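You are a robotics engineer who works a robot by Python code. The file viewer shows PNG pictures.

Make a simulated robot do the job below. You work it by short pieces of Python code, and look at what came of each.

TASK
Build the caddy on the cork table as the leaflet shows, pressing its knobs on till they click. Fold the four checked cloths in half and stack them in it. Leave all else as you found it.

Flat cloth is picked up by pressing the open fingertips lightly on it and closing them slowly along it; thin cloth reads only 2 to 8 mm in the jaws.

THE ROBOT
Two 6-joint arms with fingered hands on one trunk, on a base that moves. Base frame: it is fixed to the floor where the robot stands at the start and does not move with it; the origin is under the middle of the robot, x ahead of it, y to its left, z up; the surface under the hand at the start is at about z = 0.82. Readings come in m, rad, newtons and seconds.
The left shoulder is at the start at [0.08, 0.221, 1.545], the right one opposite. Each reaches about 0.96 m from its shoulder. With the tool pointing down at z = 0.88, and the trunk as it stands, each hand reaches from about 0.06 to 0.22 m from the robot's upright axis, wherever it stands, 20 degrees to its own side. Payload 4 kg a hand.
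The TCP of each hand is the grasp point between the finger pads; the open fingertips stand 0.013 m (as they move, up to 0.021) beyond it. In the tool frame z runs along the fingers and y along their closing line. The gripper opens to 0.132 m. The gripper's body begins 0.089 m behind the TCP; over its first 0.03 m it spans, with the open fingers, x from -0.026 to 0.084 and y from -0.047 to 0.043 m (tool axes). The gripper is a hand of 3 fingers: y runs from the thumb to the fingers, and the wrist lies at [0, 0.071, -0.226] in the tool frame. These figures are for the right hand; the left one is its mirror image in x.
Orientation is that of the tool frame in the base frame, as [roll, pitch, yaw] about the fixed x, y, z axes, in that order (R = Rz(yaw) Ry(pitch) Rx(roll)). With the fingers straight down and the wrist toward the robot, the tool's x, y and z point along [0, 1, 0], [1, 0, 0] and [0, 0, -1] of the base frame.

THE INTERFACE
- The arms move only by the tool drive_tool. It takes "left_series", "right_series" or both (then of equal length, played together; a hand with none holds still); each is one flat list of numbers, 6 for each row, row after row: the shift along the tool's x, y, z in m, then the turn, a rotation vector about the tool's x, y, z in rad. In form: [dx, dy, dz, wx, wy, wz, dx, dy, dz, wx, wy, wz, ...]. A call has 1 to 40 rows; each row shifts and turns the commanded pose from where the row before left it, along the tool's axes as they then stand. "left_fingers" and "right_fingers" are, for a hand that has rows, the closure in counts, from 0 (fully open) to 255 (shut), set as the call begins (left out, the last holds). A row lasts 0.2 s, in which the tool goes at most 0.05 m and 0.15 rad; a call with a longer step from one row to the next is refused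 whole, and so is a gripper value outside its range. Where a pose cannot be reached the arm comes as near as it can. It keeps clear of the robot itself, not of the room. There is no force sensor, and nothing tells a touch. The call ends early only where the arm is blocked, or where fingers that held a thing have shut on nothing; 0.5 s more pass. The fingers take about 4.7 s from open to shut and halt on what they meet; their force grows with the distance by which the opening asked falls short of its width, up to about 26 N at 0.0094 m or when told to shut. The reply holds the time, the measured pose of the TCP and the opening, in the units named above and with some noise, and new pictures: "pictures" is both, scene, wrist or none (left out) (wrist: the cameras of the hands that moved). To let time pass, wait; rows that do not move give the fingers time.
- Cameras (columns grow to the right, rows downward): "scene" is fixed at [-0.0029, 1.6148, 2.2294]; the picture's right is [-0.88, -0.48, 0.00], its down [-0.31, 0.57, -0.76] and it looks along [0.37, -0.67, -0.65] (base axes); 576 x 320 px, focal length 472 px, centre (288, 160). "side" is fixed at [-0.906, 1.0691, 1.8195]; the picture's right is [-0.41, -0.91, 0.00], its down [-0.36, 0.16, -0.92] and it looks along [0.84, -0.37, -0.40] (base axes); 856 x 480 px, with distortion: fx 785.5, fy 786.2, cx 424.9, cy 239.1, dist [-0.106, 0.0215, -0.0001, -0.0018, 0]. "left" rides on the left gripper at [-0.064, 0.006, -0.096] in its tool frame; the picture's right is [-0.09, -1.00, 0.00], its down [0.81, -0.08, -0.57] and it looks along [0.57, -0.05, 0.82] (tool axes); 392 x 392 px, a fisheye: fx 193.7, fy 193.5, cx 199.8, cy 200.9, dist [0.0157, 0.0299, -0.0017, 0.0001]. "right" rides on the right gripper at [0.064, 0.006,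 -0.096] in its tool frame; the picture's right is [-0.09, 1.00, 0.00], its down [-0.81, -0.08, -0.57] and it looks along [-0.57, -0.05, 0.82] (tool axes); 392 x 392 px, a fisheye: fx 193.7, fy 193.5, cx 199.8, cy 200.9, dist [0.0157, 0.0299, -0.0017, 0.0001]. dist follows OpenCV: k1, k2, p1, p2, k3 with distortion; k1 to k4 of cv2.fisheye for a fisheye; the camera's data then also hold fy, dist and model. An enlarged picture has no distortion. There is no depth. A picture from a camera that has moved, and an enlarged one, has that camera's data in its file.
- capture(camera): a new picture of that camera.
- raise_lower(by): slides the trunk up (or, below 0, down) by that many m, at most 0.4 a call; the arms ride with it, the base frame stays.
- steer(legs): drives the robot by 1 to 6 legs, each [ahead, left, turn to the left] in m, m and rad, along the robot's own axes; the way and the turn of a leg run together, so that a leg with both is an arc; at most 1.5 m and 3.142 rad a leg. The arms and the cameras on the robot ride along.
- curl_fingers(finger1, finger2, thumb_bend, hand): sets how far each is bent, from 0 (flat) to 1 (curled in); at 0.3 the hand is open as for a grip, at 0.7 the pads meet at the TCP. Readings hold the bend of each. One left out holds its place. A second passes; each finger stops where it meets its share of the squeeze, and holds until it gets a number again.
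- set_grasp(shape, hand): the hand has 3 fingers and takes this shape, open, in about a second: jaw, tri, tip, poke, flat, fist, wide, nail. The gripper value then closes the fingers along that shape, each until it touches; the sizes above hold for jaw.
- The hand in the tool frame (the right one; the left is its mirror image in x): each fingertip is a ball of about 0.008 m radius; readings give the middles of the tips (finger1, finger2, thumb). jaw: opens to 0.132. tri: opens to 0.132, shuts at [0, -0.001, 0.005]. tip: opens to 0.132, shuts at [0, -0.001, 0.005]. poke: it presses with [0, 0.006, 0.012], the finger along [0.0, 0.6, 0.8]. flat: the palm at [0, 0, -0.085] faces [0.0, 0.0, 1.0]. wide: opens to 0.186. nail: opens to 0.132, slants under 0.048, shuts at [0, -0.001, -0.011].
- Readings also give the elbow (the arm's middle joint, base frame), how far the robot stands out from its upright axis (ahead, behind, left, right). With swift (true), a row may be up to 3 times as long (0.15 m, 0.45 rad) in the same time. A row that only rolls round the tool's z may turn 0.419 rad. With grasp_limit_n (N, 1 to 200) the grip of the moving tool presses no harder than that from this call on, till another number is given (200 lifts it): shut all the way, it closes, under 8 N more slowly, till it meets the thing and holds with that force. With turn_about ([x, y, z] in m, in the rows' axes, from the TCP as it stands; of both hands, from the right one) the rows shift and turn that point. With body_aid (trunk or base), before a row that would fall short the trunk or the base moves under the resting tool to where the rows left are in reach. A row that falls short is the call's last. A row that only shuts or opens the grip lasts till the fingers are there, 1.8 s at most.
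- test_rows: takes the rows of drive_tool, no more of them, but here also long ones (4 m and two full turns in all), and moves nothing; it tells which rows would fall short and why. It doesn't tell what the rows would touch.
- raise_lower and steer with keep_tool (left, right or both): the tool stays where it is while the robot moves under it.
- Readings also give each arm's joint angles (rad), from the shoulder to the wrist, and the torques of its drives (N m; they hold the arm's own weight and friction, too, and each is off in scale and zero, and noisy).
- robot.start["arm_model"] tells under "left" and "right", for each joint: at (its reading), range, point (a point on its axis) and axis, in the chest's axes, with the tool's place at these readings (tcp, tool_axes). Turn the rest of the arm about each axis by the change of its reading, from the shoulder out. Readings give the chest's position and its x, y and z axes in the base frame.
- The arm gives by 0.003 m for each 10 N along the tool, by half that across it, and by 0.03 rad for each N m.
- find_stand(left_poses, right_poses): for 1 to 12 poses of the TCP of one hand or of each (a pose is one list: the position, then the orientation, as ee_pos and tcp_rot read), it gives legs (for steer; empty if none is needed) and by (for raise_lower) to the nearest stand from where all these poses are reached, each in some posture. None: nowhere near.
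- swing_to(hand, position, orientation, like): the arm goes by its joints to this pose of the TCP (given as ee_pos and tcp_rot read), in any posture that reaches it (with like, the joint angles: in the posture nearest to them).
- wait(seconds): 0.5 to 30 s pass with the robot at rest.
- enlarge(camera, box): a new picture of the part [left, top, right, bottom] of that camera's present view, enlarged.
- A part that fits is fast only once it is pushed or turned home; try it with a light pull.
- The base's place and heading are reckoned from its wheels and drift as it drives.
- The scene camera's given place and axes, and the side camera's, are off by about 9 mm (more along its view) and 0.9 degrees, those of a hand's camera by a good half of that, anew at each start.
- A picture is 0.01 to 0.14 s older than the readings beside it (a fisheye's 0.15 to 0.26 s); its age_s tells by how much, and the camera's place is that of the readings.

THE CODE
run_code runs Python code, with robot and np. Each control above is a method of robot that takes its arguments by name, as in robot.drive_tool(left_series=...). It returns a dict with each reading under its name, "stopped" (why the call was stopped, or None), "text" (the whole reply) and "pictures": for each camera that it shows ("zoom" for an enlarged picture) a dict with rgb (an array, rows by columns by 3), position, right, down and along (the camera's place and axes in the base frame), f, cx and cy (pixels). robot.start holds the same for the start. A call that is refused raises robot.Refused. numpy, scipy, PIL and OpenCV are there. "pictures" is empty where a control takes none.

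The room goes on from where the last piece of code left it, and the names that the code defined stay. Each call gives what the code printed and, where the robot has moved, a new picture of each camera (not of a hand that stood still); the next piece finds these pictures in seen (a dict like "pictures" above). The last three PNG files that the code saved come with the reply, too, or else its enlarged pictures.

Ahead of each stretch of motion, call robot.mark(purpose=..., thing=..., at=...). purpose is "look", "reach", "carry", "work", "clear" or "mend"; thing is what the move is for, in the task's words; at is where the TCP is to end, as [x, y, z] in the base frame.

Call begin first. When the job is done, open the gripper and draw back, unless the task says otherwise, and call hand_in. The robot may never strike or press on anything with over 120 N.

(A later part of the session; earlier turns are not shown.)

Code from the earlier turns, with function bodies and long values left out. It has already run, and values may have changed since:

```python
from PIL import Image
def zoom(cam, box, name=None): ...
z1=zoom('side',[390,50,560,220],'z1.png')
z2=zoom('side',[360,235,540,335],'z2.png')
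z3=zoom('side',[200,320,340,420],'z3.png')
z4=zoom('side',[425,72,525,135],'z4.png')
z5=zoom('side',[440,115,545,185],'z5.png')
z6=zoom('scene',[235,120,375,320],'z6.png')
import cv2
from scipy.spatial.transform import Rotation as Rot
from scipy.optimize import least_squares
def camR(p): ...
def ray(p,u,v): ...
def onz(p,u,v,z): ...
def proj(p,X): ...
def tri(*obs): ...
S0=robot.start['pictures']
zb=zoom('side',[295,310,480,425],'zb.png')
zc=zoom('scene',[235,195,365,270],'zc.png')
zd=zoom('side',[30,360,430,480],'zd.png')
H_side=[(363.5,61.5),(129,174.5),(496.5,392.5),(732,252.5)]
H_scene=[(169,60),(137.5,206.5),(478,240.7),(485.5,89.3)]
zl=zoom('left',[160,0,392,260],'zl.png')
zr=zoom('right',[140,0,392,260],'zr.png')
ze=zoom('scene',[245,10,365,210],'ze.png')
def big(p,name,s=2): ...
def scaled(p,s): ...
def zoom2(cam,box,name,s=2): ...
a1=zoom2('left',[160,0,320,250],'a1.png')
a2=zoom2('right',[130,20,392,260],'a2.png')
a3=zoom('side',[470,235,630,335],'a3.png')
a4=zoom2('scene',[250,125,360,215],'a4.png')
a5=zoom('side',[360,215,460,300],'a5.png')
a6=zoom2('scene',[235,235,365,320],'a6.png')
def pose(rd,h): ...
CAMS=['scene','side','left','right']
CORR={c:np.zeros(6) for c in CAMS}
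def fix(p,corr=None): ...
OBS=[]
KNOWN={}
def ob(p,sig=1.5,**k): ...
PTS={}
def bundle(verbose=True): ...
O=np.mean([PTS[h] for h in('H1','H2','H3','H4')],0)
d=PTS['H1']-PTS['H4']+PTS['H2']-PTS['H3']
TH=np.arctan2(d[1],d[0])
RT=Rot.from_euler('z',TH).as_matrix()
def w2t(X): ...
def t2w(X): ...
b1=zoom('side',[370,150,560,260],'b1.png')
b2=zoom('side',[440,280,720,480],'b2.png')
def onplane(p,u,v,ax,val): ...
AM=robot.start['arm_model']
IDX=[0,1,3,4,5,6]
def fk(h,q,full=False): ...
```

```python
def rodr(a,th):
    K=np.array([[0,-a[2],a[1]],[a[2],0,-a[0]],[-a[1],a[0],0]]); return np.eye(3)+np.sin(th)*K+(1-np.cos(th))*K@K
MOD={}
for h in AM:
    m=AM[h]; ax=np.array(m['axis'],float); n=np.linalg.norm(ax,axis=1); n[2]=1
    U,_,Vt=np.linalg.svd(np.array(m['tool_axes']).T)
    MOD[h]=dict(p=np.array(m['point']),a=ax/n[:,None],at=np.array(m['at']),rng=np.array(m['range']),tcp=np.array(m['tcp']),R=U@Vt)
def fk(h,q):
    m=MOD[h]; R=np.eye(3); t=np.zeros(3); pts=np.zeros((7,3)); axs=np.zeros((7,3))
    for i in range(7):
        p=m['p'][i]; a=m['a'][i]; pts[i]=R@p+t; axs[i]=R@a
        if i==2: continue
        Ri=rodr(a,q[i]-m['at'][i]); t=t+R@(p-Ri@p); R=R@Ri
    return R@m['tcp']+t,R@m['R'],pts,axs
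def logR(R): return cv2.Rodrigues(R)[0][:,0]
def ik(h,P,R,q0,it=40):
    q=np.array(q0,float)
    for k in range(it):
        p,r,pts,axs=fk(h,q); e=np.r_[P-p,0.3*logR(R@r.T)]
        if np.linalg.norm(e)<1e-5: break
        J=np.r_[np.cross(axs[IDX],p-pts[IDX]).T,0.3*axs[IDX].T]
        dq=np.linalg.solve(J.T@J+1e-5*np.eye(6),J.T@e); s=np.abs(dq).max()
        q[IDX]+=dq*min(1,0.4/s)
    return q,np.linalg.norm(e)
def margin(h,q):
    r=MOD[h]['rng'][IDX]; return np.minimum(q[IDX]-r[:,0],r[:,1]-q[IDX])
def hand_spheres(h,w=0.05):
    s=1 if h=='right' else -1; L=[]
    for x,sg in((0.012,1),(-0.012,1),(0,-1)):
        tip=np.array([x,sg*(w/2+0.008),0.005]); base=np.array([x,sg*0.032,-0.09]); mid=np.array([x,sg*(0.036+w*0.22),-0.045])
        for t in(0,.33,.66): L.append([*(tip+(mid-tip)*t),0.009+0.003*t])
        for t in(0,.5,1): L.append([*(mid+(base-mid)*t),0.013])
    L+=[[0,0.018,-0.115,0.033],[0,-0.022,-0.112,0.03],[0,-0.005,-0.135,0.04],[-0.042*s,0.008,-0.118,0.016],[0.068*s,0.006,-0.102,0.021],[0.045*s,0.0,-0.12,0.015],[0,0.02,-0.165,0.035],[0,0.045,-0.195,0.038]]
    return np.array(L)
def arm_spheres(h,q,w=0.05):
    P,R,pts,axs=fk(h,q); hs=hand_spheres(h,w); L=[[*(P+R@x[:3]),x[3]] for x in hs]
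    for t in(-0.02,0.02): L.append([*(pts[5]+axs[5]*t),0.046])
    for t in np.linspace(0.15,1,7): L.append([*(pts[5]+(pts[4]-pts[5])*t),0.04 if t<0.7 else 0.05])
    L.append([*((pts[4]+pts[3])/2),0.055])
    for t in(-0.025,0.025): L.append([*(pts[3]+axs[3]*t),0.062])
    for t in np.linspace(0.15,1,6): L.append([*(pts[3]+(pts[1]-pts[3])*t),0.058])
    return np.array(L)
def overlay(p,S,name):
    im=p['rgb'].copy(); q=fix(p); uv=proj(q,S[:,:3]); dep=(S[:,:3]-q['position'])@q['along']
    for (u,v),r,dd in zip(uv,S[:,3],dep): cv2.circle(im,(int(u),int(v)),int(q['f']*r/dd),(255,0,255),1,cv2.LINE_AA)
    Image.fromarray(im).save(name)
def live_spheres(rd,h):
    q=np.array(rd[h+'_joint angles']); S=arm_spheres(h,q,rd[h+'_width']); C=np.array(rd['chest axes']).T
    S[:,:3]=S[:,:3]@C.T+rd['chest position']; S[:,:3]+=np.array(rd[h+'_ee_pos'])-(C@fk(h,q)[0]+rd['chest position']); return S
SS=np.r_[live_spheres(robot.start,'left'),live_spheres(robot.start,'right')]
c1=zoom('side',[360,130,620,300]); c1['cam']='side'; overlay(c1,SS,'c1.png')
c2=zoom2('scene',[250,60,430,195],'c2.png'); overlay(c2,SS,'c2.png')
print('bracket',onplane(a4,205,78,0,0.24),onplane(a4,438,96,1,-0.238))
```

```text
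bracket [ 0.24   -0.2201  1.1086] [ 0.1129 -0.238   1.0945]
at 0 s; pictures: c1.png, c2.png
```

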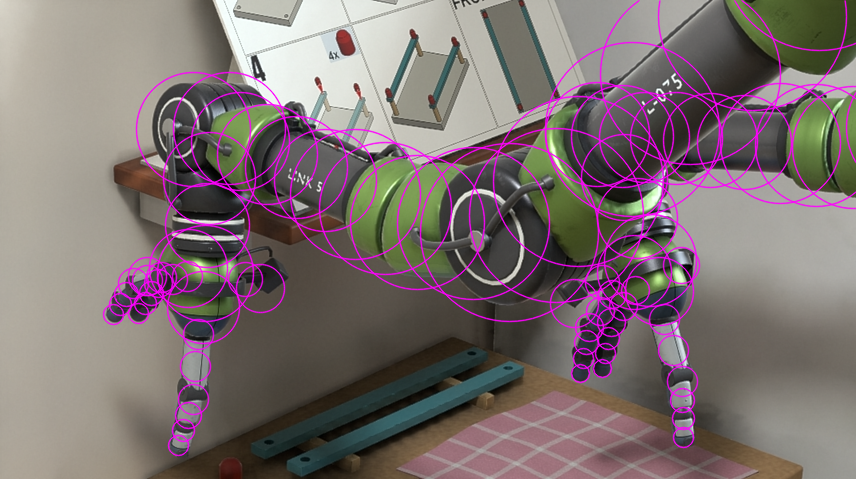

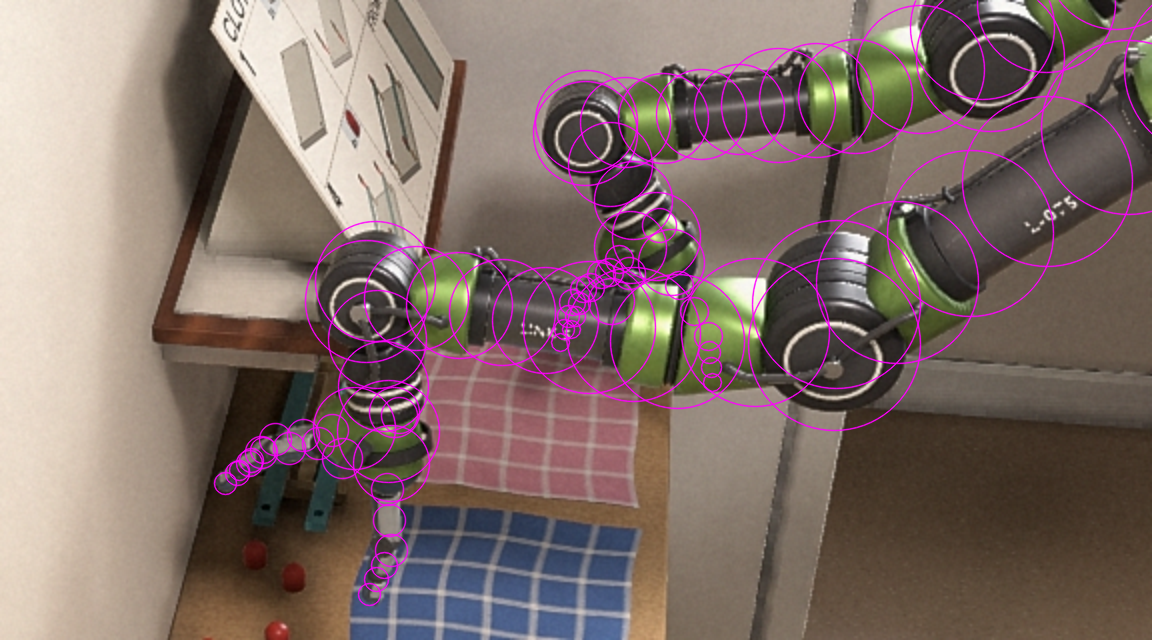

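```python
d1=zoom('side',[255,335,325,385],'d1.png'); d1['cam']='side'
d2=zoom('side',[405,275,475,315],'d2.png'); d2['cam']='side'
d3=zoom('side',[365,295,435,335],'d3.png'); d3['cam']='side'
for n,p,X in (('post',d1,PTS['P1t']),('rail',d2,PTS['RAl']),('knob',d3,t2w([0.1456,-0.1914,0.833]))):
    q=fix(p); print(n,'mm/px',1000*((X-q['position'])@q['along'])/q['f'])
    for z in np.arange(0.82,0.925,0.02): print(round(z,3),proj(q,[X[0],X[1],z])[0],end='; ')
    print()
```

```text
post mm/px 0.23675597668215087
0.82 [472.4238 391.4268]; 0.84 [466.8388 321.099 ]; 0.86 [461.2035 250.1371]; 0.88 [455.5171 178.5326]; 0.9 [449.7791 106.2767]; 0.92 [443.9885  33.3605]; 
rail mm/px 0.22500270667953043
0.82 [509.9262 314.2764]; 0.84 [510.8692 235.6737]; 0.86 [511.8193 156.4743]; 0.88 [512.7767  76.6716]; 0.9 [513.7415  -3.7416]; 0.92 [514.7136 -84.772 ]; 
knob mm/px 0.21631307877956996
0.82 [452.9045 290.3422]; 0.84 [451.7728 209.2587]; 0.86 [450.6321 127.5324]; 0.88 [449.4824  45.1553]; 0.9 [448.3234 -37.8801]; 0.92 [ 447.1552 -121.582 ];
at 0 s; pictures: d1.png, d2.png, d3.png
```

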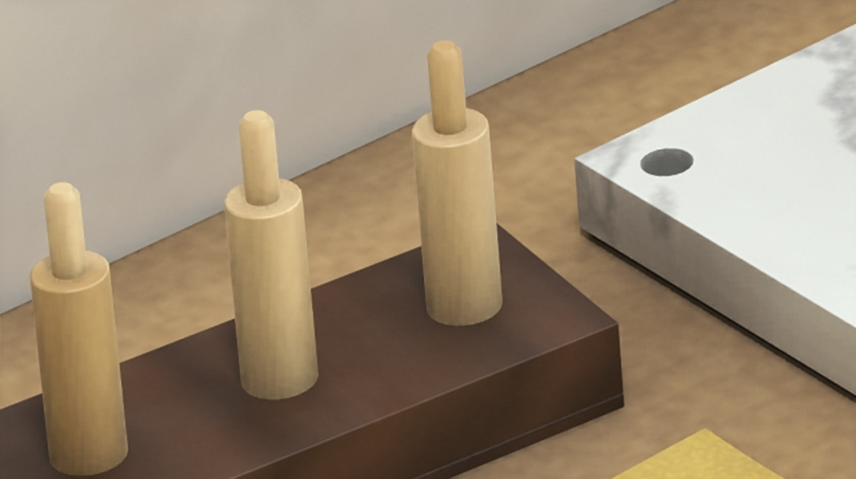

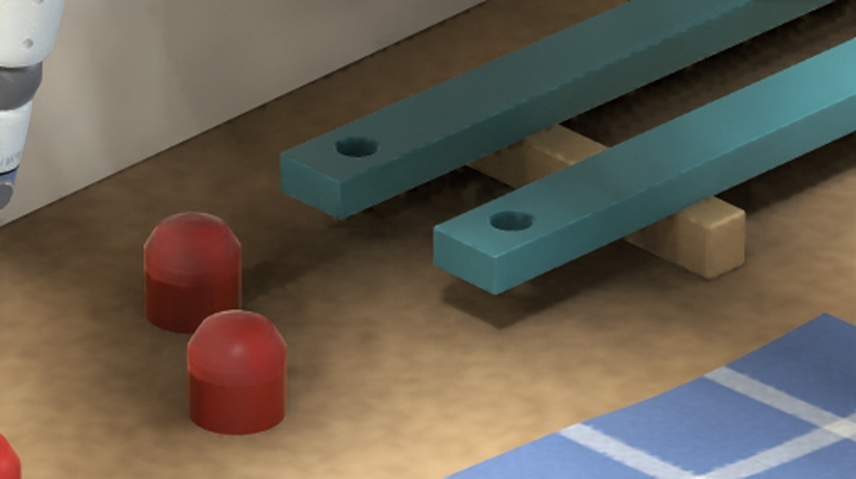

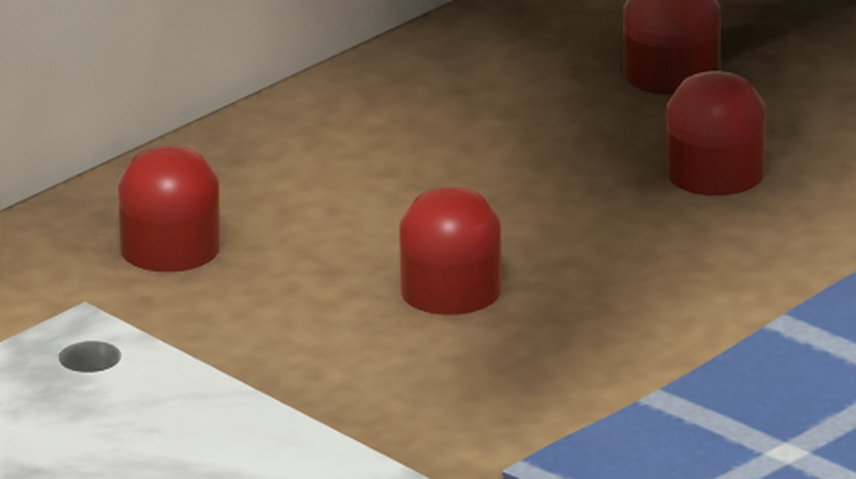

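```python
BOX={'wall':([0.24,-2,0],[1,2,3]),'shelf':([0.018,-0.675,1.134],[0.24,-0.203,1.156]),'leaf':([0.035,-0.66,1.15],[0.24,-0.225,1.43]),
 'br1':([0.105,-0.262,1.092],[0.24,-0.216,1.14]),'br2':([0.105,-0.66,1.092],[0.24,-0.61,1.14]),'table':([-0.2,-0.71,0.78],[0.24,0.71,0.8215]),'fridge':([-0.43,-1.4,0],[0.24,-0.742,1.46])}
def clear(S,skip=()):
    best=(9,None,None)
    for n,(lo,hi) in BOX.items():
        if n in skip: continue
        dd=np.linalg.norm(np.maximum(0,np.maximum(np.array(lo)-S[:,:3],S[:,:3]-np.array(hi))),axis=1)-S[:,3]
        if n=='table': dd[:18]=9
        i=dd.argmin()
        if dd[i]<best[0]: best=(round(float(dd[i]),3),n,int(i))
    return best
def Rz(a): return Rot.from_euler('z',a,degrees=True).as_matrix()
def Rtool(psi,tilt=0,taz=180):
    # z down, tool y at azimuth psi; the wrist leans by tilt toward azimuth taz (table axes, degrees)
    R=Rz(psi)@np.array([[0,1,0],[1,0,0],[0,0,-1.]]).T
    ax=Rz(taz)@np.array([0,1.,0]); return Rot.from_rotvec(ax*np.radians(tilt)).as_matrix()@R
def seed(h,Pc,Rc,br):
    sh=MOD[h]['p'][1]; W=Pc+Rc@np.array([0,0.0707,-0.2256]); az=np.arctan2(W[1]-sh[1],W[0]-sh[0])
    s=1 if h=='left' else -1
    best=None
    for j7 in (0.6,1.5,2.5):
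        for sg in(1,-1):
            q,e=ik(h,Pc,Rc,[s*az,0.6,0,1.3,0,-1.5,sg*j7])
            if e<1e-3:
                q[4]=(q[4]+np.pi)%(2*np.pi)-np.pi; q[6]=(q[6]+np.pi)%(2*np.pi)-np.pi
                if q[5]<0 and q[3]>0: return q,e
            if best is None or e<best[1]: best=(q,e)
    return best
def evalpose(h,P,R,stand,w=0.04):
    su,sv,sh,sz=stand; Rs=Rz(sh); c=np.array([su,sv,sz])
    Pc=(np.array(P)-c)@Rs; Rc=Rs.T@R
    q,e=seed(h,Pc,Rc,0); S=arm_spheres(h,q,w); S[:,:3]=S[:,:3]@Rs.T+c
    return q,e,S
def rep(n,h,P,R,stand,w=0.04):
    q,e,S=evalpose(h,P,R,stand,w); print(f'{n:10s}{h:6s} e={e:.3f} q={np.round(q[IDX],2)} mg={margin(h,q).min():.2f}',clear(S)); return S
st=(-0.5,-0.1,0,1.34)
for psi in(135,-135):
    print('psi',psi)
    for n in('P1t','P4t'): rep(n,'left',[*w2t(PTS[n])[:2],0.88],Rtool(psi),st)
    for n in('H1','H2','H3','H4'): rep(n,'left',[*w2t(PTS[n])[:2],0.92],Rtool(psi),st)
rep('railA','right',[0.121,-0.49,0.845],Rtool(-176.7),st); rep('railB','right',[0.171,-0.49,0.855],Rtool(-176.7),st)
for v in(0.09,-0.09): rep('railput','right',[0,v,0.93],Rtool(-90),st)
KN={'K1':(0.2032,-0.1617),'K2':(0.1456,-0.1914),'K3':(0.1424,-0.2698),'K4':(0.1825,-0.2962)}
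for k,(u,v) in KN.items():
    for h,psi in(('right',-160),('right',90),('right',120),('left',-120),('left',-150)):
        for t in(0,10): rep(f'{k} {psi} {t}',h,[u,v,0.84],Rtool(psi,t),st,0.034)
for n in('H1','H2','H3','H4'):
    for psi in(-160,-120,100): rep(f'{n} {psi}','right',[*w2t(PTS[n])[:2],0.92],Rtool(psi),st)
```

```text
psi 135
P1t       left   e=0.000 q=[ 0.19  0.41  1.54  0.56 -1.52  2.27] mg=0.48 (0.043, 'wall', 22)
P4t       left   e=0.000 q=[ 0.44  0.58  1.26  0.65 -1.57  2.01] mg=0.44 (0.025, 'wall', 22)
H1        left   e=0.000 q=[-0.29  0.53  1.47  0.32 -1.38  2.69] mg=0.31 (0.025, 'wall', 22)
H2        left   e=0.000 q=[ 0.04  0.47  1.57  0.49 -1.53  2.43] mg=0.48 (0.025, 'wall', 22)
H3        left   e=0.000 q=[ 0.09 -0.29  2.5   0.52 -1.7   2.47] mg=0.06 (0.18, 'table', 22)
H4        left   e=0.000 q=[-0.62 -0.15  2.38  0.11 -1.55  3.01] mg=-0.01 (0.173, 'shelf', 20)
psi -135
P1t       left   e=0.000 q=[-0.01  0.38  1.58 -0.48 -1.45 -2.42] mg=0.56 (0.063, 'wall', 19)
P4t       left   e=0.000 q=[ 0.27  0.48  1.42 -0.34 -1.3  -2.64] mg=0.37 (0.045, 'wall', 19)
H1        left   e=0.000 q=[-0.46  0.63  1.3  -0.65 -1.65 -2.05] mg=0.36 (0.001, 'shelf', 27)
H2        left   e=0.000 q=[-0.15  0.48  1.55 -0.54 -1.57 -2.34] mg=0.43 (0.045, 'wall', 19)
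H3        left   e=0.000 q=[-0.34 -0.25  2.47 -0.64 -1.82 -2.31] mg=0.09 (0.18, 'table', 22)
H4        left   e=0.000 q=[-0.86  0.03  2.2  -0.83 -2.1  -1.99] mg=-0.09 (0.164, 'table', 36)
railA     right  e=0.000 q=[ 0.35  0.36  1.52  0.27 -1.23  2.73] mg=0.27 (0.012, 'shelf', 26)
railB     right  e=0.000 q=[ 0.32  0.5   1.33  0.25 -1.18  2.75] mg=0.25 (0.003, 'shelf', 26)
railput   right  e=0.000 q=[-0.68  0.53  1.5   0.53 -1.55  2.37] mg=0.45 (0.143, 'shelf', 32)
railput   right  e=0.000 q=[-0.36  0.31  1.86  0.67 -1.81  2.22] mg=0.19 (-0.015, 'shelf', 27)
K1 -160 0 right  e=0.000 q=[-0.24  0.57  1.17  0.08 -1.05  3.02] mg=-0.01 (-0.016, 'br1', 27)
K1 -160 10right  e=0.000 q=[-0.26  0.45  1.32  0.04 -0.91  3.02] mg=-0.01 (-0.009, 'wall', 15)
K1 90 0   right  e=0.003 q=[-0.35  0.97  0.43 -0.65 -1.67  5.09] mg=-2.09 (-0.015, 'wall', 21)
K1 90 10  right  e=0.000 q=[-0.37  0.78  0.79 -0.71 -1.68 -1.17] mg=0.33 (-0.0, 'wall', 21)
K1 120 0  right  e=0.000 q=[-0.36  0.78  0.8  -0.69 -1.47 -1.7 ] mg=0.54 (-0.012, 'wall', 21)
K1 120 10 right  e=0.000 q=[-0.38  0.63  1.03 -0.76 -1.43 -1.64] mg=0.58 (0.009, 'wall', 21)
K1 -120 0 left   e=0.018 q=[-0.52  1.26 -0.16 -0.73 -1.21 -1.27] mg=-0.19 (-0.029, 'br1', 26)
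K1 -120 10left   e=0.000 q=[-0.55  0.9   0.55 -0.8  -1.39 -1.36] mg=0.51 (-0.024, 'br1', 26)
K1 -150 0 left   e=0.000 q=[-0.51  0.87  0.63 -0.64 -1.18 -1.96] mg=0.60 (-0.013, 'wall', 15)
K1 -150 10left   e=0.000 q=[-0.54  0.71  0.88 -0.75 -1.16 -1.89] mg=0.85 (-0.005, 'wall', 15)
K2 -160 0 right  e=0.000 q=[-0.21  0.38  1.46  0.1  -1.16  2.99] mg=0.01 (-0.011, 'br1', 27)
K2 -160 10right  e=0.000 q=[-0.23  0.28  1.58  0.06 -1.    2.99] mg=0.02 (0.027, 'br1', 27)
K2 90 0   right  e=0.000 q=[-0.34  0.66  1.01 -0.69 -1.87 -1.37] mg=0.14 (0.035, 'br1', 27)
K2 90 10  right  e=0.000 q=[-0.36  0.54  1.21 -0.73 -1.81 -1.3 ] mg=0.20 (0.036, 'br1', 27)
K2 120 0  right  e=0.000 q=[-0.35  0.54  1.22 -0.69 -1.6  -1.83] mg=0.40 (0.026, 'br1', 27)
K2 120 10 right  e=0.000 q=[-0.37  0.43  1.37 -0.75 -1.52 -1.74] mg=0.49 (0.035, 'br1', 27)
K2 -120 0 left   e=0.000 q=[-0.61  0.88  0.6  -0.69 -1.56 -1.45] mg=0.45 (-0.032, 'br1', 26)
K2 -120 10left   e=0.000 q=[-0.64  0.73  0.87 -0.79 -1.56 -1.4 ] mg=0.45 (-0.013, 'br1', 26)
K2 -150 0 left   e=0.000 q=[-0.6   0.7   0.93 -0.63 -1.34 -1.97] mg=0.66 (-0.027, 'br1', 26)
K2 -150 10left   e=0.000 q=[-0.63  0.59  1.09 -0.76 -1.29 -1.88] mg=0.72 (0.012, 'br1', 26)
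K3 -160 0 right  e=0.000 q=[-0.06  0.35  1.52  0.2  -1.2   2.84] mg=0.16 (-0.005, 'br1', 26)
K3 -160 10right  e=0.000 q=[-0.06  0.24  1.63  0.2  -1.03  2.8 ] mg=0.20 (0.034, 'shelf', 26)
K3 90 0   right  e=0.000 q=[-0.21  0.58  1.15 -0.71 -1.83 -1.51] mg=0.17 (-0.032, 'br1', 27)
K3 90 10  right  e=0.000 q=[-0.23  0.46  1.34 -0.73 -1.76 -1.44] mg=0.25 (-0.029, 'br1', 27)
K3 120 0  right  e=0.000 q=[-0.21  0.46  1.34 -0.66 -1.56 -1.96] mg=0.45 (-0.031, 'br1', 27)
K3 120 10 right  e=0.000 q=[-0.23  0.35  1.48 -0.71 -1.45 -1.87] mg=0.55 (-0.003, 'br1', 27)
K3 -120 0 left   e=0.029 q=[-0.7   1.27 -0.16 -0.68 -1.32 -1.15] mg=-0.19 (-0.028, 'shelf', 30)
K3 -120 10left   e=0.005 q=[-0.74  1.24 -0.16 -0.83 -1.27 -0.96] mg=-0.20 (-0.004, 'shelf', 30)
K3 -150 0 left   e=0.000 q=[-0.7   0.96  0.46 -0.69 -1.23 -1.74] mg=0.42 (-0.008, 'br1', 26)
K3 -150 10left   e=0.000 q=[-0.74  0.78  0.75 -0.82 -1.25 -1.69] mg=0.72 (0.021, 'br1', 26)
K4 -160 0 right  e=0.000 q=[-0.    0.46  1.35  0.24 -1.15  2.77] mg=0.23 (-0.001, 'br1', 26)
K4 -160 10right  e=0.000 q=[-0.    0.34  1.48  0.26 -1.    2.73] mg=0.27 (0.012, 'wall', 15)
K4 90 0   right  e=0.000 q=[-0.16  0.7   0.94 -0.7  -1.73 -1.5 ] mg=0.28 (-0.032, 'br1', 27)
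K4 90 10  right  e=0.000 q=[-0.17  0.56  1.17 -0.72 -1.67 -1.44] mg=0.34 (-0.029, 'br1', 27)
K4 120 0  right  e=0.000 q=[-0.15  0.57  1.16 -0.65 -1.47 -1.96] mg=0.54 (-0.031, 'br1', 27)
K4 120 10 right  e=0.000 q=[-0.16  0.45  1.33 -0.69 -1.37 -1.88] mg=0.63 (-0.022, 'br1', 27)
K4 -120 0 left   e=0.070 q=[-0.69  0.92  0.6  -0.64 -1.62 -1.41] mg=0.39 (-0.018, 'shelf', 26)
K4 -120 10left   e=0.044 q=[-0.73  1.27 -0.19 -0.83 -1.2  -0.96] mg=-0.22 (-0.016, 'shelf', 30)
K4 -150 0 left   e=0.040 q=[-0.69  0.92  0.58 -0.63 -1.27 -1.83] mg=0.54 (-0.017, 'br1', 26)
K4 -150 10left   e=0.017 q=[-0.73  0.88  0.6  -0.81 -1.19 -1.68] mg=0.57 (0.008, 'br1', 26)
H1 -160   right  e=0.000 q=[-0.39  0.53  1.47 -0.03 -1.31 -3.1 ] mg=-0.10 (0.024, 'shelf', 27)
H1 -120   right  e=0.000 q=[-0.31  0.58  1.39  0.45 -1.43  2.46] mg=0.54 (-0.01, 'shelf', 27)
H1 100    right  e=0.000 q=[-0.49  0.8   0.98 -0.71 -1.94 -1.47] mg=0.06 (0.034, 'wall', 21)
H2 -160   right  e=0.000 q=[-0.65  0.81  0.98 -0.21 -1.12 -2.81] mg=0.19 (0.035, 'wall', 15)
H2 -120   right  e=0.000 q=[-0.58  0.82  0.95  0.33 -1.15  2.63] mg=0.37 (0.013, 'wall', 22)
H2 100    right  e=0.047 q=[-0.71  1.36 -0.1  -0.55 -1.65 -0.95] mg=-0.13 (0.077, 'wall', 21)
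H3 -160   right  e=0.000 q=[-1.08  0.26  1.89 -0.44 -1.6  -2.55] mg=0.41 (0.155, 'table', 37)
H3 -120   right  e=0.000 q=[-0.97  0.23  1.94  0.05 -1.48  3.08] mg=-0.08 (0.149, 'table', 37)
H3 100    right  e=0.000 q=[-1.07  0.53  1.47 -0.69 -2.46 -1.12] mg=-0.46 (0.173, 'table', 37)
H4 -160   right  e=0.000 q=[-0.79 -0.09  2.33 -0.27 -1.59 -2.8 ] mg=0.20 (0.172, 'shelf', 22)
H4 -120   right  e=0.000 q=[-0.62 -0.1   2.33  0.27 -1.59  2.81] mg=0.19 (0.147, 'shelf', 27)
H4 100    right  e=0.000 q=[-0.86  0.17  2.02 -0.91 -2.46 -1.54] mg=-0.45 (0.147, 'table', 37)
at 0 s; pictures: none, as the robot has not moved
```

```python
from scipy.spatial.transform import Slerp
RD=robot.start
E=np.zeros(3)   # told frame -> true start frame: turn about the board centre, then shift (x,y,yaw)
def b2w(X): return (np.array(X)-O)@Rz(np.degrees(E[2])).T+O+[E[0],E[1],0]
def w2b(X): return (np.array(X)-O-[E[0],E[1],0])@Rz(np.degrees(E[2]))+O
def b2t(X): return w2t(b2w(X))
def t2b(X): return w2b(t2w(X))
def Rtb(): return Rz(np.degrees(TH-E[2]))
def tpose(h,rd=None):
    P,R=pose(rd or RD,h); return b2t(P),Rtb().T@R
CMD={h:pose(RD,h) for h in('left','right')}
def cmdT(h): return b2t(CMD[h][0]),Rtb().T@CMD[h][1]
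def plan(segs,smooth=0.5,start=None):
    hs=[h for h in('left','right') if any(h in s for s in segs)]
    cur={h:(start[h] if start else cmdT(h)) for h in hs}; K={h:[cur[h]] for h in hs}; T=[0]
    for s in segs:
        dt=s.get('t',0.05)
        for h in hs:
            P,R=s.get(h,cur[h]); P=cur[h][0] if P is None else np.array(P,float); R=cur[h][1] if R is None else R
            dt=max(dt,np.linalg.norm(P-cur[h][0])/s.get('v',0.22),np.linalg.norm(logR(R@cur[h][1].T))/s.get('w',0.7))
            cur[h]=(P,R); K[h].append(cur[h])
        T.append(T[-1]+dt)
    n=int(np.ceil((T[-1]+smooth)/0.2-1e-6)); sc=(n*0.2-smooth)/T[-1]; T=np.array(T)*sc; out={}
    for h in hs:
        Ps=np.array([k[0] for k in K[h]]); sl=Slerp(T,Rot.from_matrix([k[1] for k in K[h]])); L=[K[h][0]]
        for i in range(1,n+1):
            tt=np.clip(i*0.2-np.linspace(0,smooth,15),0,T[-1])
            L.append((np.array([np.interp(tt,T,Ps[:,j]).mean() for j in range(3)]),sl(tt).mean().as_matrix()))
        out[h]=L
    return out
def rows(L):
    r=[]
    for (P0,R0),(P1,R1) in zip(L[:-1],L[1:]): r+=list(R0.T@(P1-P0))+list(Rot.from_matrix(R0.T@R1).as_rotvec())
    return [float(x) for x in r]
def chestT(rd=None):
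    rd=rd or RD; return b2t(rd['chest position']),Rtb().T@np.array(rd['chest axes']).T
def dry(pl,w=0.05,chest=None,q0=None,quiet=False):
    c,C=chest or chestT(); Q={h:np.array((q0 or {}).get(h,RD[h+'_joint angles']),float) for h in('left','right')}
    n=len(next(iter(pl.values()))); worst={h:[(9,),(9,),0,0] for h in pl}; mut=(9,)
    for i in range(n):
        S={}
        for h in Q:
            if h in pl:
                P,R=pl[h][i]; q,e=ik(h,(P-c)@C,C.T@R,Q[h]); dq=np.abs(q-Q[h]).max(); Q[h]=q
            s=arm_spheres(h,Q[h],w if h in pl else RD[h+'_width']); s[:,:3]=s[:,:3]@C.T+c; S[h]=s
            if h in pl:
                m=margin(h,q); worst[h][0]=min(worst[h][0],(round(float(m.min()),2),'j',IDX[m.argmin()]+1,i)); worst[h][1]=min(worst[h][1],(*clear(s),i)); worst[h][2]=max(worst[h][2],round(e,4)); worst[h][3]=max(worst[h][3],round(float(dq),2) if i else 0)
        D=np.linalg.norm(S['left'][:,None,:3]-S['right'][None,:,:3],axis=2)-S['left'][:,None,3]-S['right'][None,:,3]
        mut=min(mut,(round(float(D.min()),3),*map(int,np.unravel_index(D.argmin(),D.shape)),i))
    if not quiet:
        for h in pl: print(h,'rows',n-1,'margin',worst[h][0],'clear',worst[h][1],'err',worst[h][2],'dq',worst[h][3],'end',np.round(Q[h][IDX],2))
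        print('between arms',mut)
    return Q,worst,mut
def status(hs=('left','right')):
    for h in hs:
        P,R=tpose(h); Pc,Rc=cmdT(h)
        print(h,'T',P,'off cmd mm',np.round((P-Pc)*1000,1),'deg',np.round(np.degrees(logR(R@Rc.T)),2),'w',RD[h+'_width'],'tq',RD[h+'_joint torques'])
def go(pl,fingers=None,pictures='none',**kw):
    global RD
    n=len(next(iter(pl.values())))-1
    for a in range(0,n,40):
        b=min(n,a+40); args={h+'_series':rows(pl[h][a:b+1]) for h in pl}
        for h,f in (fingers or {}).items(): args[h+'_fingers']=int(round(f))
        RD=robot.drive_tool(**args,pictures=pictures,**kw)
        for h in pl: CMD[h]=(t2b(pl[h][b][0]),Rtb()@pl[h][b][1])
        if RD['stopped']: print('STOPPED',RD['stopped']); print(RD['text'][:600]); break
    status(list(pl)); return RD
def mark(p,thing,X): robot.mark(purpose=p,thing=thing,at=[float(x) for x in t2b(X)])
a0=-np.degrees(TH)
def rob0(x,y,z): return w2t([x,y,z])
segs=[dict(left=(rob0(0.60,0.40,1.02),Rtool(a0+45,22,180+a0+20)),right=(rob0(0.55,-0.01,0.97),Rtool(a0-45,6,180+a0))),
      dict(left=(rob0(0.50,0.24,1.02),Rtool(a0+135)),right=(rob0(0.44,-0.16,1.0),Rtool(a0-135)))]
pl=plan(segs); Q,_,_=dry(pl,0.13)
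print(robot.test_rows(left_series=rows(pl['left']),right_series=rows(pl['right']))['text'])
```

```text
left rows 20 margin (-0.04, 'j', 6, 7) clear (-0.007, 'shelf', 22, 6) err 0 dq 0.17 end [ 0.19  0.01  1.89  0.56 -1.48  2.24]
right rows 20 margin (-0.0, 'j', 6, 2) clear (0.052, 'fridge', 27, 20) err 0 dq 0.13 end [-0.03 -0.18  2.02  0.47 -1.32  2.4 ]
between arms (0.234, 22, 22, 1)
left hand would fall short: row 6, 7, 8 (row 6: joint 5 at its end (1 is at the shoulder); short by 0.015 m and 0.105 rad; another posture of the arm reaches the last pose; with body_aid the robot looks for a place from which the rows are in reach)
right hand would fall short: row 2 (row 2: joint 5 at its end (1 is at the shoulder); short by 0.004 m and 0.035 rad; another posture of the arm reaches the last pose; with body_aid the robot looks for a place from which the rows are in reach)
left fingertips at the last pose, as now bent (base frame): [[0.454, 0.3, 1.016], [0.438, 0.283, 1.016], [0.551, 0.186, 1.017]]
right fingertips at the last pose, as now bent (base frame): [[0.394, -0.222, 0.996], [0.377, -0.205, 0.996], [0.491, -0.108, 0.997]]
at 0 s; pictures: scene, side
```

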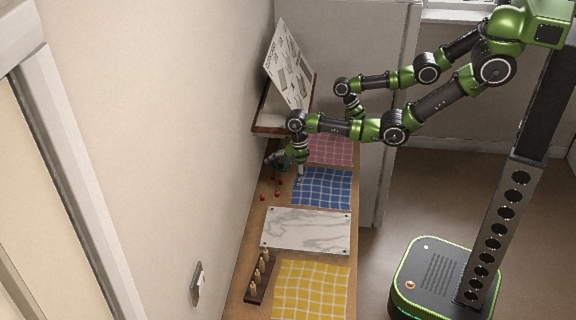

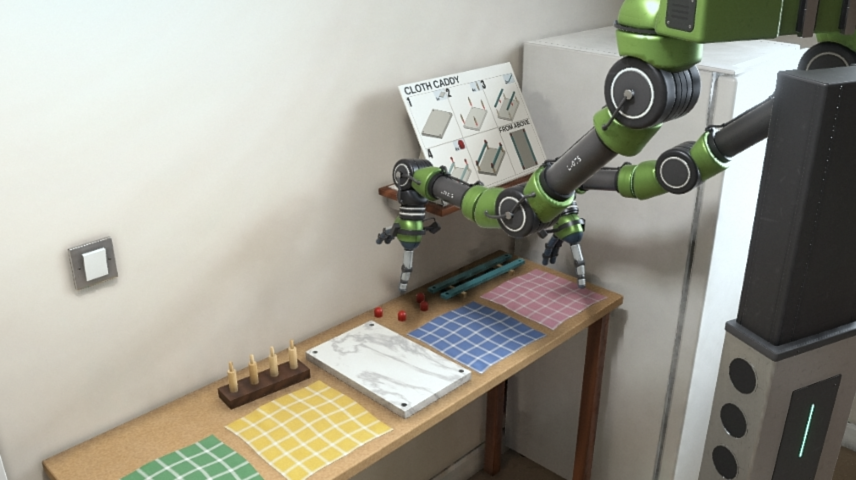

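```python
PL,RL=cmdT('left'); PR,RR=cmdT('right'); print(PL,PR)
def tiltR(R,t,taz): return Rot.from_rotvec(Rz(taz)@np.array([0,1.,0])*np.radians(t)).as_matrix()@R
segs=[dict(left=([0.075,-0.075,1.0],tiltR(Rz(8)@RL,8,180)),right=(rob0(0.555,0.01,0.96),Rtool(a0-12,12,180+a0+24))),
      dict(left=([-0.02,-0.07,1.0],Rtool(a0+65,28,180)),right=(rob0(0.52,-0.06,0.97),Rtool(a0-65,14,180+a0+10))),
      dict(left=(rob0(0.53,0.25,1.02),Rtool(a0+135)),right=(rob0(0.44,-0.20,1.0),Rtool(a0-135)))]
pl=plan(segs); Q,_,_=dry(pl,0.13)
print(robot.test_rows(left_series=rows(pl['left']),right_series=rows(pl['right']))['text'][:400])
# the drive, as a constant twist
def arc(leg,s):
    th=leg[2]*s; V=np.array([[np.sin(th),-(1-np.cos(th))],[1-np.cos(th),np.sin(th)]])/leg[2] if abs(leg[2])>1e-6 else np.eye(2)*s
    return V@np.array(leg[:2]),th
def leg_to(u,v,hd,rd=None):
    x,y,a=(rd or RD)['robot x, y, heading']; tgt=t2b([u,v,0]); dth=np.radians(hd)+TH-E[2]-a
    d=(tgt-[x,y,0])@Rz(np.degrees(a))
    V=np.array([[np.sin(dth),-(1-np.cos(dth))],[1-np.cos(dth),np.sin(dth)]])/dth if abs(dth)>1e-6 else np.eye(2)
    return [*map(float,np.linalg.solve(V,d[:2])),float(dth)]
leg=leg_to(-0.53,0,0); print(leg)
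for s in np.linspace(0,1,6):
    xy,th=arc(leg,s); c=b2t([xy[0],xy[1],1.545]); C=Rz(np.degrees(th-TH))
    o=[]
    for h in Q:
        S=arm_spheres(h,Q[h],0.04); S[:,:3]=S[:,:3]@C.T+c; o.append(clear(S))
    print(c,o)
```

```text
[ 0.1105 -0.1293  1.0134] [-0.1571 -0.4699  0.9629]
left rows 22 margin (0.1, 'j', 6, 9) clear (0.008, 'leaf', 27, 0) err 0 dq 0.18 end [ 0.2   0.09  1.8   0.57 -1.47  2.22]
right rows 22 margin (-0.01, 'j', 6, 2) clear (0.016, 'fridge', 27, 22) err 0 dq 0.19 end [ 0.09 -0.18  2.02  0.53 -1.38  2.29]
between arms (0.234, 37, 36, 0)
right hand would fall short: row 2 (row 2: joint 5 at its end (1 is at the shoulder); short by 0.007 m and 0.087 rad; another posture of the arm reaches the last pose; with body_aid the robot looks for a place from which the rows are in reach)
left fingertips at the last pose, as now bent (base frame): [[0.485, 0.31, 1.017], [0.468, 0.293, 1.017], [0.582, 0.196, 1.017]]
right fingertips at the las
[0.10796344382682706, 0.31451621891360393, 0.379529020822736]
[-0.6941 -0.2863  1.545 ] [(0.051, 'shelf', 22), (0.016, 'fridge', 27)]
[-0.6526 -0.2344  1.545 ] [(0.059, 'shelf', 19), (0.089, 'fridge', 27)]
[-0.6152 -0.1794  1.545 ] [(0.108, 'shelf', 19), (0.167, 'fridge', 27)]
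[-0.5821 -0.1217  1.545 ] [(0.192, 'wall', 22), (0.146, 'shelf', 22)]
[-0.5535 -0.0617  1.545 ] [(0.181, 'wall', 22), (0.095, 'shelf', 22)]
[-0.5294  0.0003  1.545 ] [(0.178, 'wall', 22), (0.053, 'shelf', 22)]
at 0 s; pictures: scene, side
```

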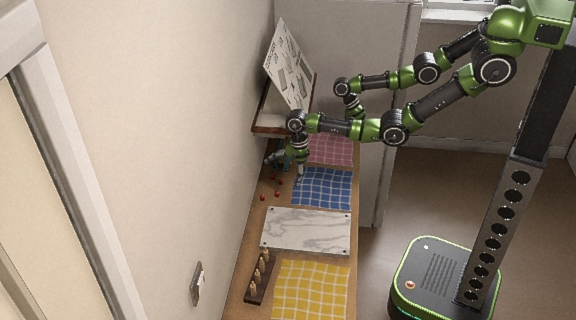

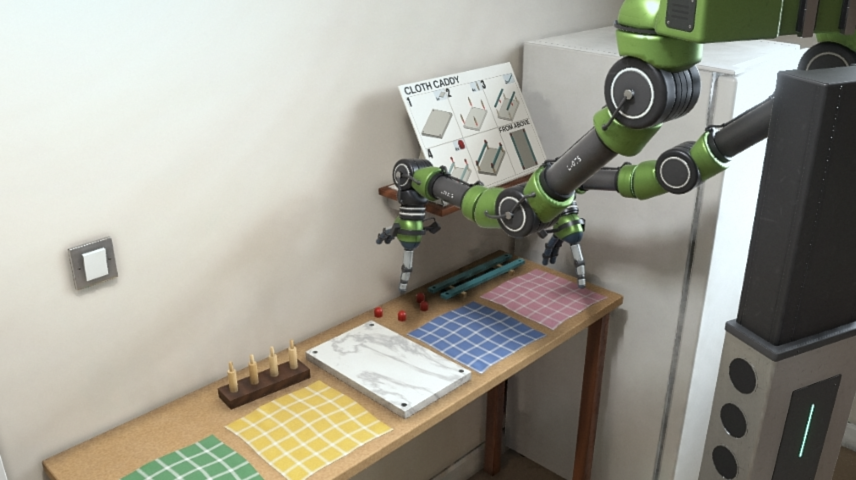

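```python
segs=[dict(left=([0.075,-0.075,1.0],tiltR(Rz(8)@RL,8,180)),right=(rob0(0.60,0.02,0.96),Rtool(a0-15,12,180+a0+24))),
      dict(left=([-0.02,-0.07,1.0],Rtool(a0+65,28,180)),right=(rob0(0.53,-0.04,0.97),Rtool(a0-68,15,180+a0+10))),
      dict(left=(rob0(0.56,0.25,1.0),Rtool(a0+135)),right=(rob0(0.40,-0.14,0.98),Rtool(a0-135)))]
pl=plan(segs); Q,_,_=dry(pl,0.13)
t=robot.test_rows(left_series=rows(pl['left']),right_series=rows(pl['right']))['text']; print(t[:300])
for s in np.linspace(0,1,6):
    xy,th=arc(leg,s); c=b2t([xy[0],xy[1],1.545]); C=Rz(np.degrees(th-TH))
    o=[]
    for h in Q:
        S=arm_spheres(h,Q[h],0.04); S[:,:3]=S[:,:3]@C.T+c; o.append(clear(S))
    print(c,o)
```

```text
left rows 22 margin (0.1, 'j', 6, 9) clear (0.008, 'leaf', 27, 0) err 0 dq 0.18 end [ 0.18  0.16  1.66  0.57 -1.4   2.19]
right rows 22 margin (0.01, 'j', 6, 0) clear (0.067, 'shelf', 27, 0) err 0 dq 0.11 end [-0.11 -0.29  2.06  0.44 -1.22  2.44]
between arms (0.234, 37, 36, 0)
every row is in reach
left fingertips at the last pose, as now bent (base frame): [[0.515, 0.31, 0.996], [0.498, 0.293, 0.996], [0.611, 0.196, 0.997]]
right fingertips at the last pose, as now bent (base frame): [[0.354, -0.202, 0.976], [0.337, -0.185, 0.976], [0.451, -0.088, 0.977]]
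[-0.6941 -0.2863  1.545 ] [(0.031, 'shelf', 22), (0.087, 'fridge', 27)]
[-0.6526 -0.2344  1.545 ] [(0.032, 'shelf', 19), (0.157, 'fridge', 27)]
[-0.6152 -0.1794  1.545 ] [(0.095, 'shelf', 19), (0.233, 'shelf', 22)]
[-0.5821 -0.1217  1.545 ] [(0.162, 'wall', 22), (0.18, 'shelf', 22)]
[-0.5535 -0.0617  1.545 ] [(0.151, 'wall', 22), (0.135, 'shelf', 22)]
[-0.5294  0.0003  1.545 ] [(0.148, 'wall', 22), (0.098, 'shelf', 22)]
at 0 s; pictures: scene, side
```

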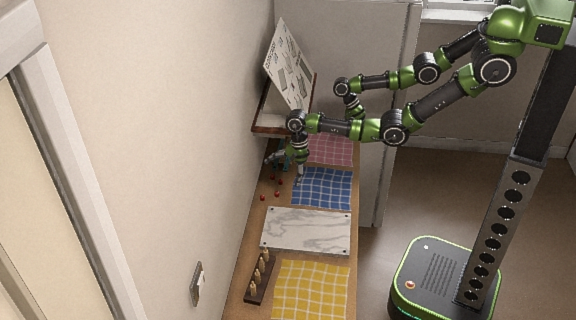

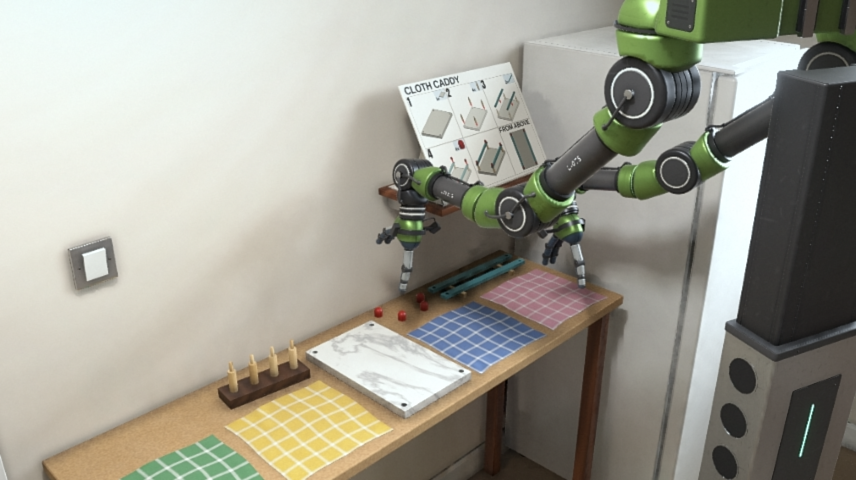

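```python
mark('reach','posts',segs[-1]['left'][0])
go(pl,fingers={'left':180,'right':188})
print(RD['text'])
```

```text
left T [-0.0839 -0.2624  1.0018] off cmd mm [-2.6 -0.1  1.8] deg [-0.08 -0.04  0.13] w 0.0384 tq [-0.12, 10.86, -0.91, 7.26, 0.42, 0.19, 0.17]
right T [-0.3772 -0.5651  0.9805] off cmd mm [-2.5 -0.2  0.5] deg [0.11 0.02 0.08] w 0.034 tq [-0.75, 4.16, -0.3, 6.27, 0.24, 0.62, 0.07]
time: 5.7
left_ee_pos: [0.5576, 0.2489, 1.0018]
left_tcp_rot: [-3.14, 0.0, -2.354]
left_width: 0.0384
left_shape: jaw
left_bend: [0.58, 0.58, 0.58]
left_fingertips: [[-0.0118, 0.0262, 0.0049], [0.0114, 0.0273, 0.0045], [0.0, -0.0279, 0.0045]]
left_joint angles: [0.182, 0.145, 0.0, 1.679, 0.567, -1.405, 2.201]
left_joint torques: [-0.12, 10.86, -0.91, 7.26, 0.42, 0.19, 0.17]
left_elbow: [0.17, 0.237, 1.179]
right_ee_pos: [0.3977, -0.1411, 0.9805]
right_tcp_rot: [3.142, 0.002, -0.784]
right_width: 0.034
right_shape: jaw
right_bend: [0.59, 0.59, 0.6]
right_fingertips: [[0.0116, 0.0251, 0.0049], [-0.0121, 0.0253, 0.0049], [-0.0005, -0.0252, 0.0035]]
right_joint angles: [-0.108, -0.302, 0.0, 2.073, 0.445, -1.225, 2.429]
right_joint torques: [-0.75, 4.16, -0.3, 6.27, 0.24, 0.62, 0.07]
right_elbow: [0.005, -0.229, 1.176]
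left joints allow a turn about the tool's z of: [1.047, -0.698]
right joints allow a turn about the tool's z of: [0.349, -1.222]
trunk travel left (down, up): [-0.797, 0.043]
robot x, y, heading: [-0.0001, -0.0005, 0.001]
stands out: [0.62, 0.29, 0.36, 0.3]
chest position: [0.0025, 0.0003, 1.5448]
chest axes: [[1.0, 0.0, -0.0016], [0.0, 1.0, -0.0002], [0.0016, 0.0002, 1.0]]
at 6 s; pictures: scene, right, left, side
```

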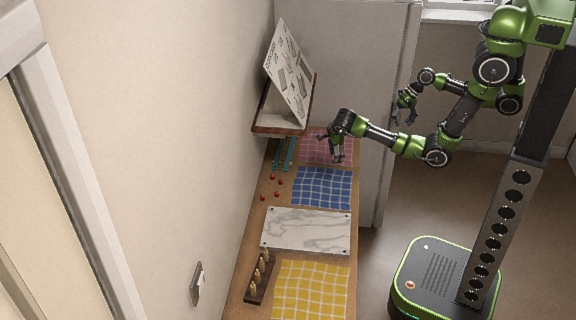

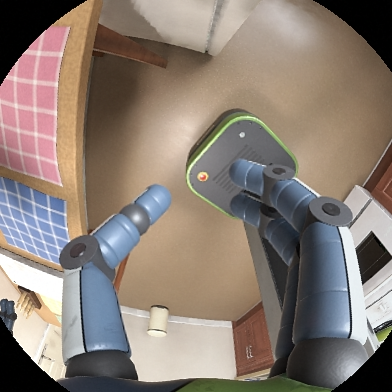

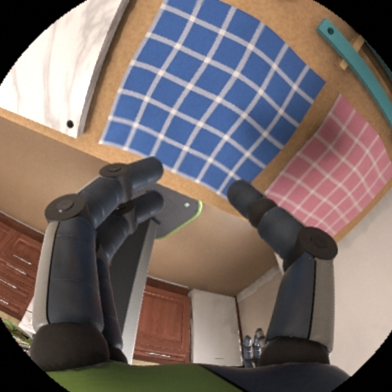

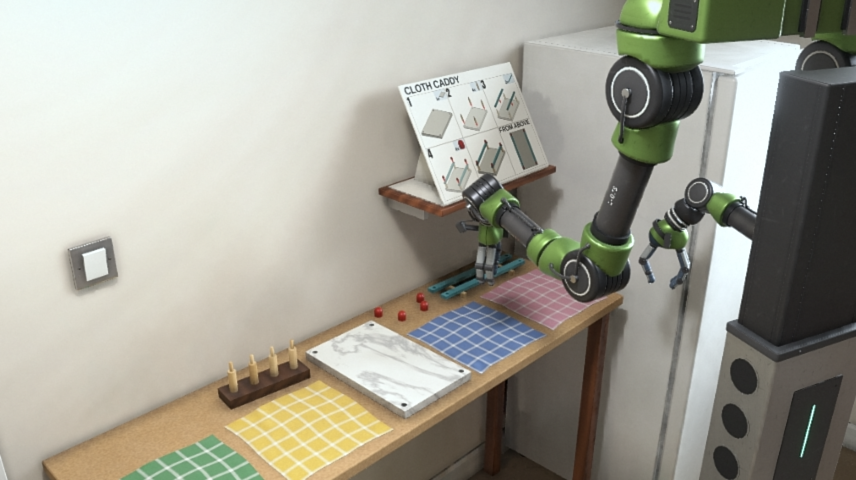

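```python
def Z(cam,box,name=None,s=1):
    p=zoom(cam,[float(b) for b in box])
    if s!=1: p=scaled(p,s)
    p['cam']=cam
    if name: Image.fromarray(p['rgb']).save(name)
    return p
e1=Z('side',[375,130,545,230],'e1.png')
e2=Z('side',[620,170,760,295],'e2.png')
e3=Z('side',[440,165,540,290],'e3.png')
r=robot.capture(camera='scene'); print(r.keys()); print(r['text'])
```

```text
dict_keys(['stopped', 'text', 'taken', 'pictures'])
taken
at 6 s; pictures: e1.png, e2.png, e3.png
```

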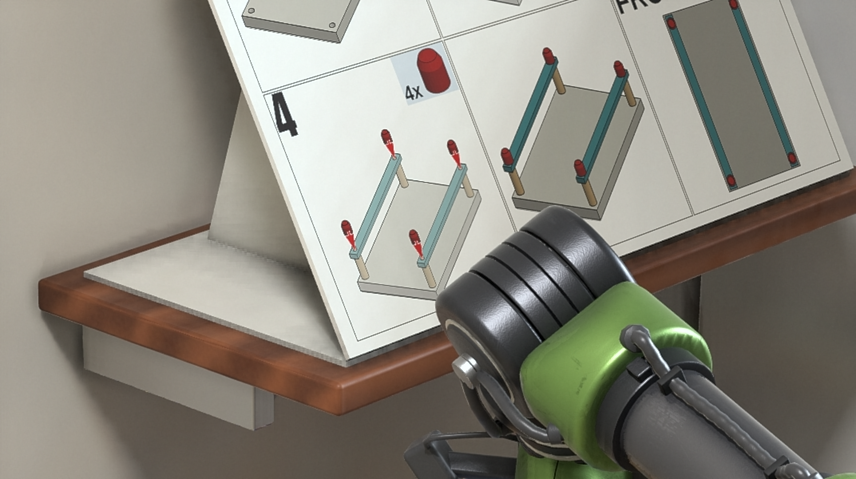

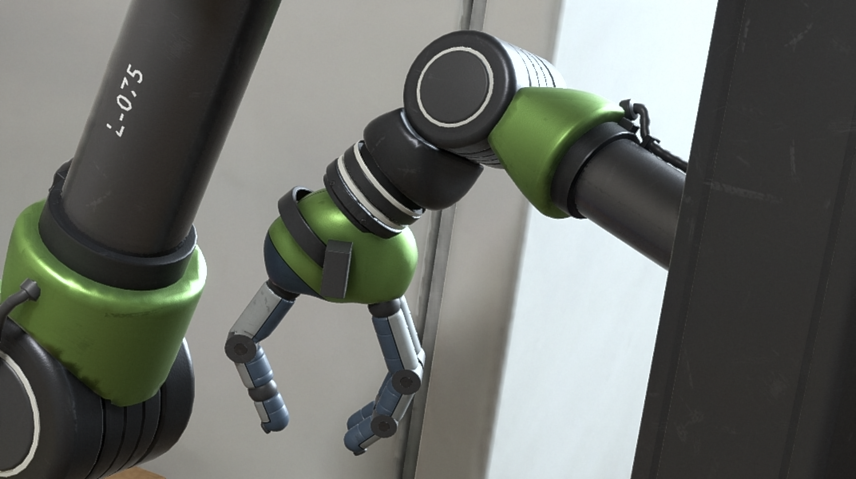

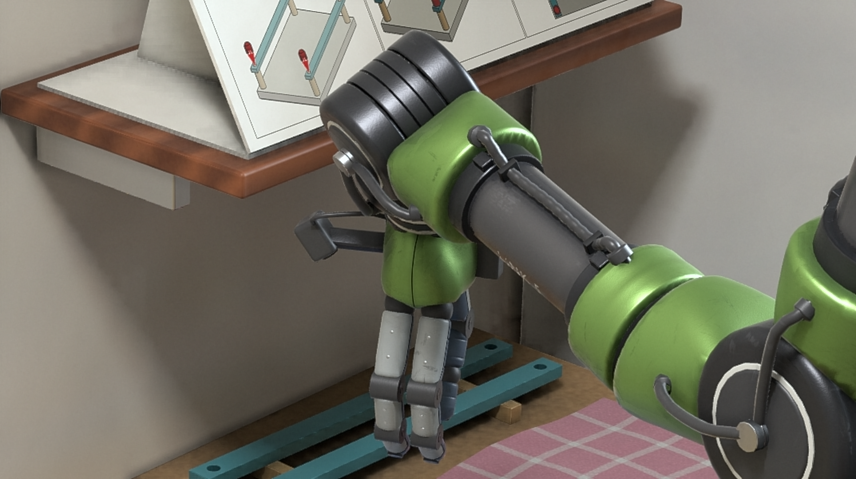

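```python
def intool(p,u,v,h,ax,val,rd=None):
    P,R=pose(rd or RD,h); o,d=ray(fix(p),u,v); o=R.T@(o-P); d=R.T@d; return o+d*(val-o[ax])/d[ax]
print('thumb knuckle',intool(e2,239,348,'right',0,-0.011),'thumb dist',intool(e2,263,392,'right',0,0),'tip',intool(e2,276,421,'right',0,0))
print('finger knuckle',intool(e2,405,382,'right',0,-0.023),'dist',intool(e2,384,425,'right',0,-0.022),'tip',intool(e2,355,440,'right',0,-0.012))
P,R=pose(RD,'right'); print(proj(fix(e2),P+np.array(RD['right_fingertips'])@R.T))
print('px size',((P-fix(e2)['position'])@fix(e2)['along'])/e2['f'])
Pw=P+R@[0,0.0707,-0.2256]; _,_,pts,axs=fk('right',np.array(RD['right_joint angles']))
print(proj(fix(e2),[Pw+axs[5]*t for t in(-0.05,-0.04,-0.03,0,0.03,0.04,0.05)]))
print('shelf',onplane(e1,39,281,0,0.24),onplane(e1,39,309,0,0.24),onplane(e1,340,386,1,-0.2105),onplane(e1,340,414,1,-0.2105))
print('bracket',onplane(e1,84,371,0,0.24),onplane(e1,254,429,1,-0.239),onplane(e1,273,421,2,1.094))
print('shelf right',w2t(onz(fix(e3),681,6,1.154)))
e4=Z('scene',[245,70,365,170],'e4.png',2)
e5=Z('left',[60,0,360,240],'e5.png',2)
RD1=RD
```

```text
thumb knuckle [-0.011  -0.0535 -0.0464] thumb dist [-0.     -0.0362 -0.0135] tip [ 0.     -0.026   0.0054]
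finger knuckle [-0.023   0.0482 -0.0456] dist [-0.022   0.0397 -0.0138] tip [-0.012   0.0236  0.0043]
[[360.5257 425.5567]
 [357.7107 441.3014]
 [277.6503 418.8564]]
px size 0.0006374454938844497
[[444.7825  83.3621]
 [453.4104  87.0163]
 [461.9739  90.6432]
 [487.2846 101.3631]
 [512.0403 111.8479]
 [520.172  115.2919]
 [528.2447 118.7109]]
shelf [ 0.24   -0.2073  1.1513] [ 0.24   -0.2068  1.1358] [ 0.0258 -0.2105  1.1498] [ 0.0257 -0.2105  1.135 ]
bracket [ 0.24   -0.2383  1.0919] [ 0.1128 -0.239   1.0941] [ 0.1135 -0.2539  1.094 ]
shelf right [ 0.0189 -0.6558  1.154 ]
at 6 s; pictures: e4.png, e5.png
```

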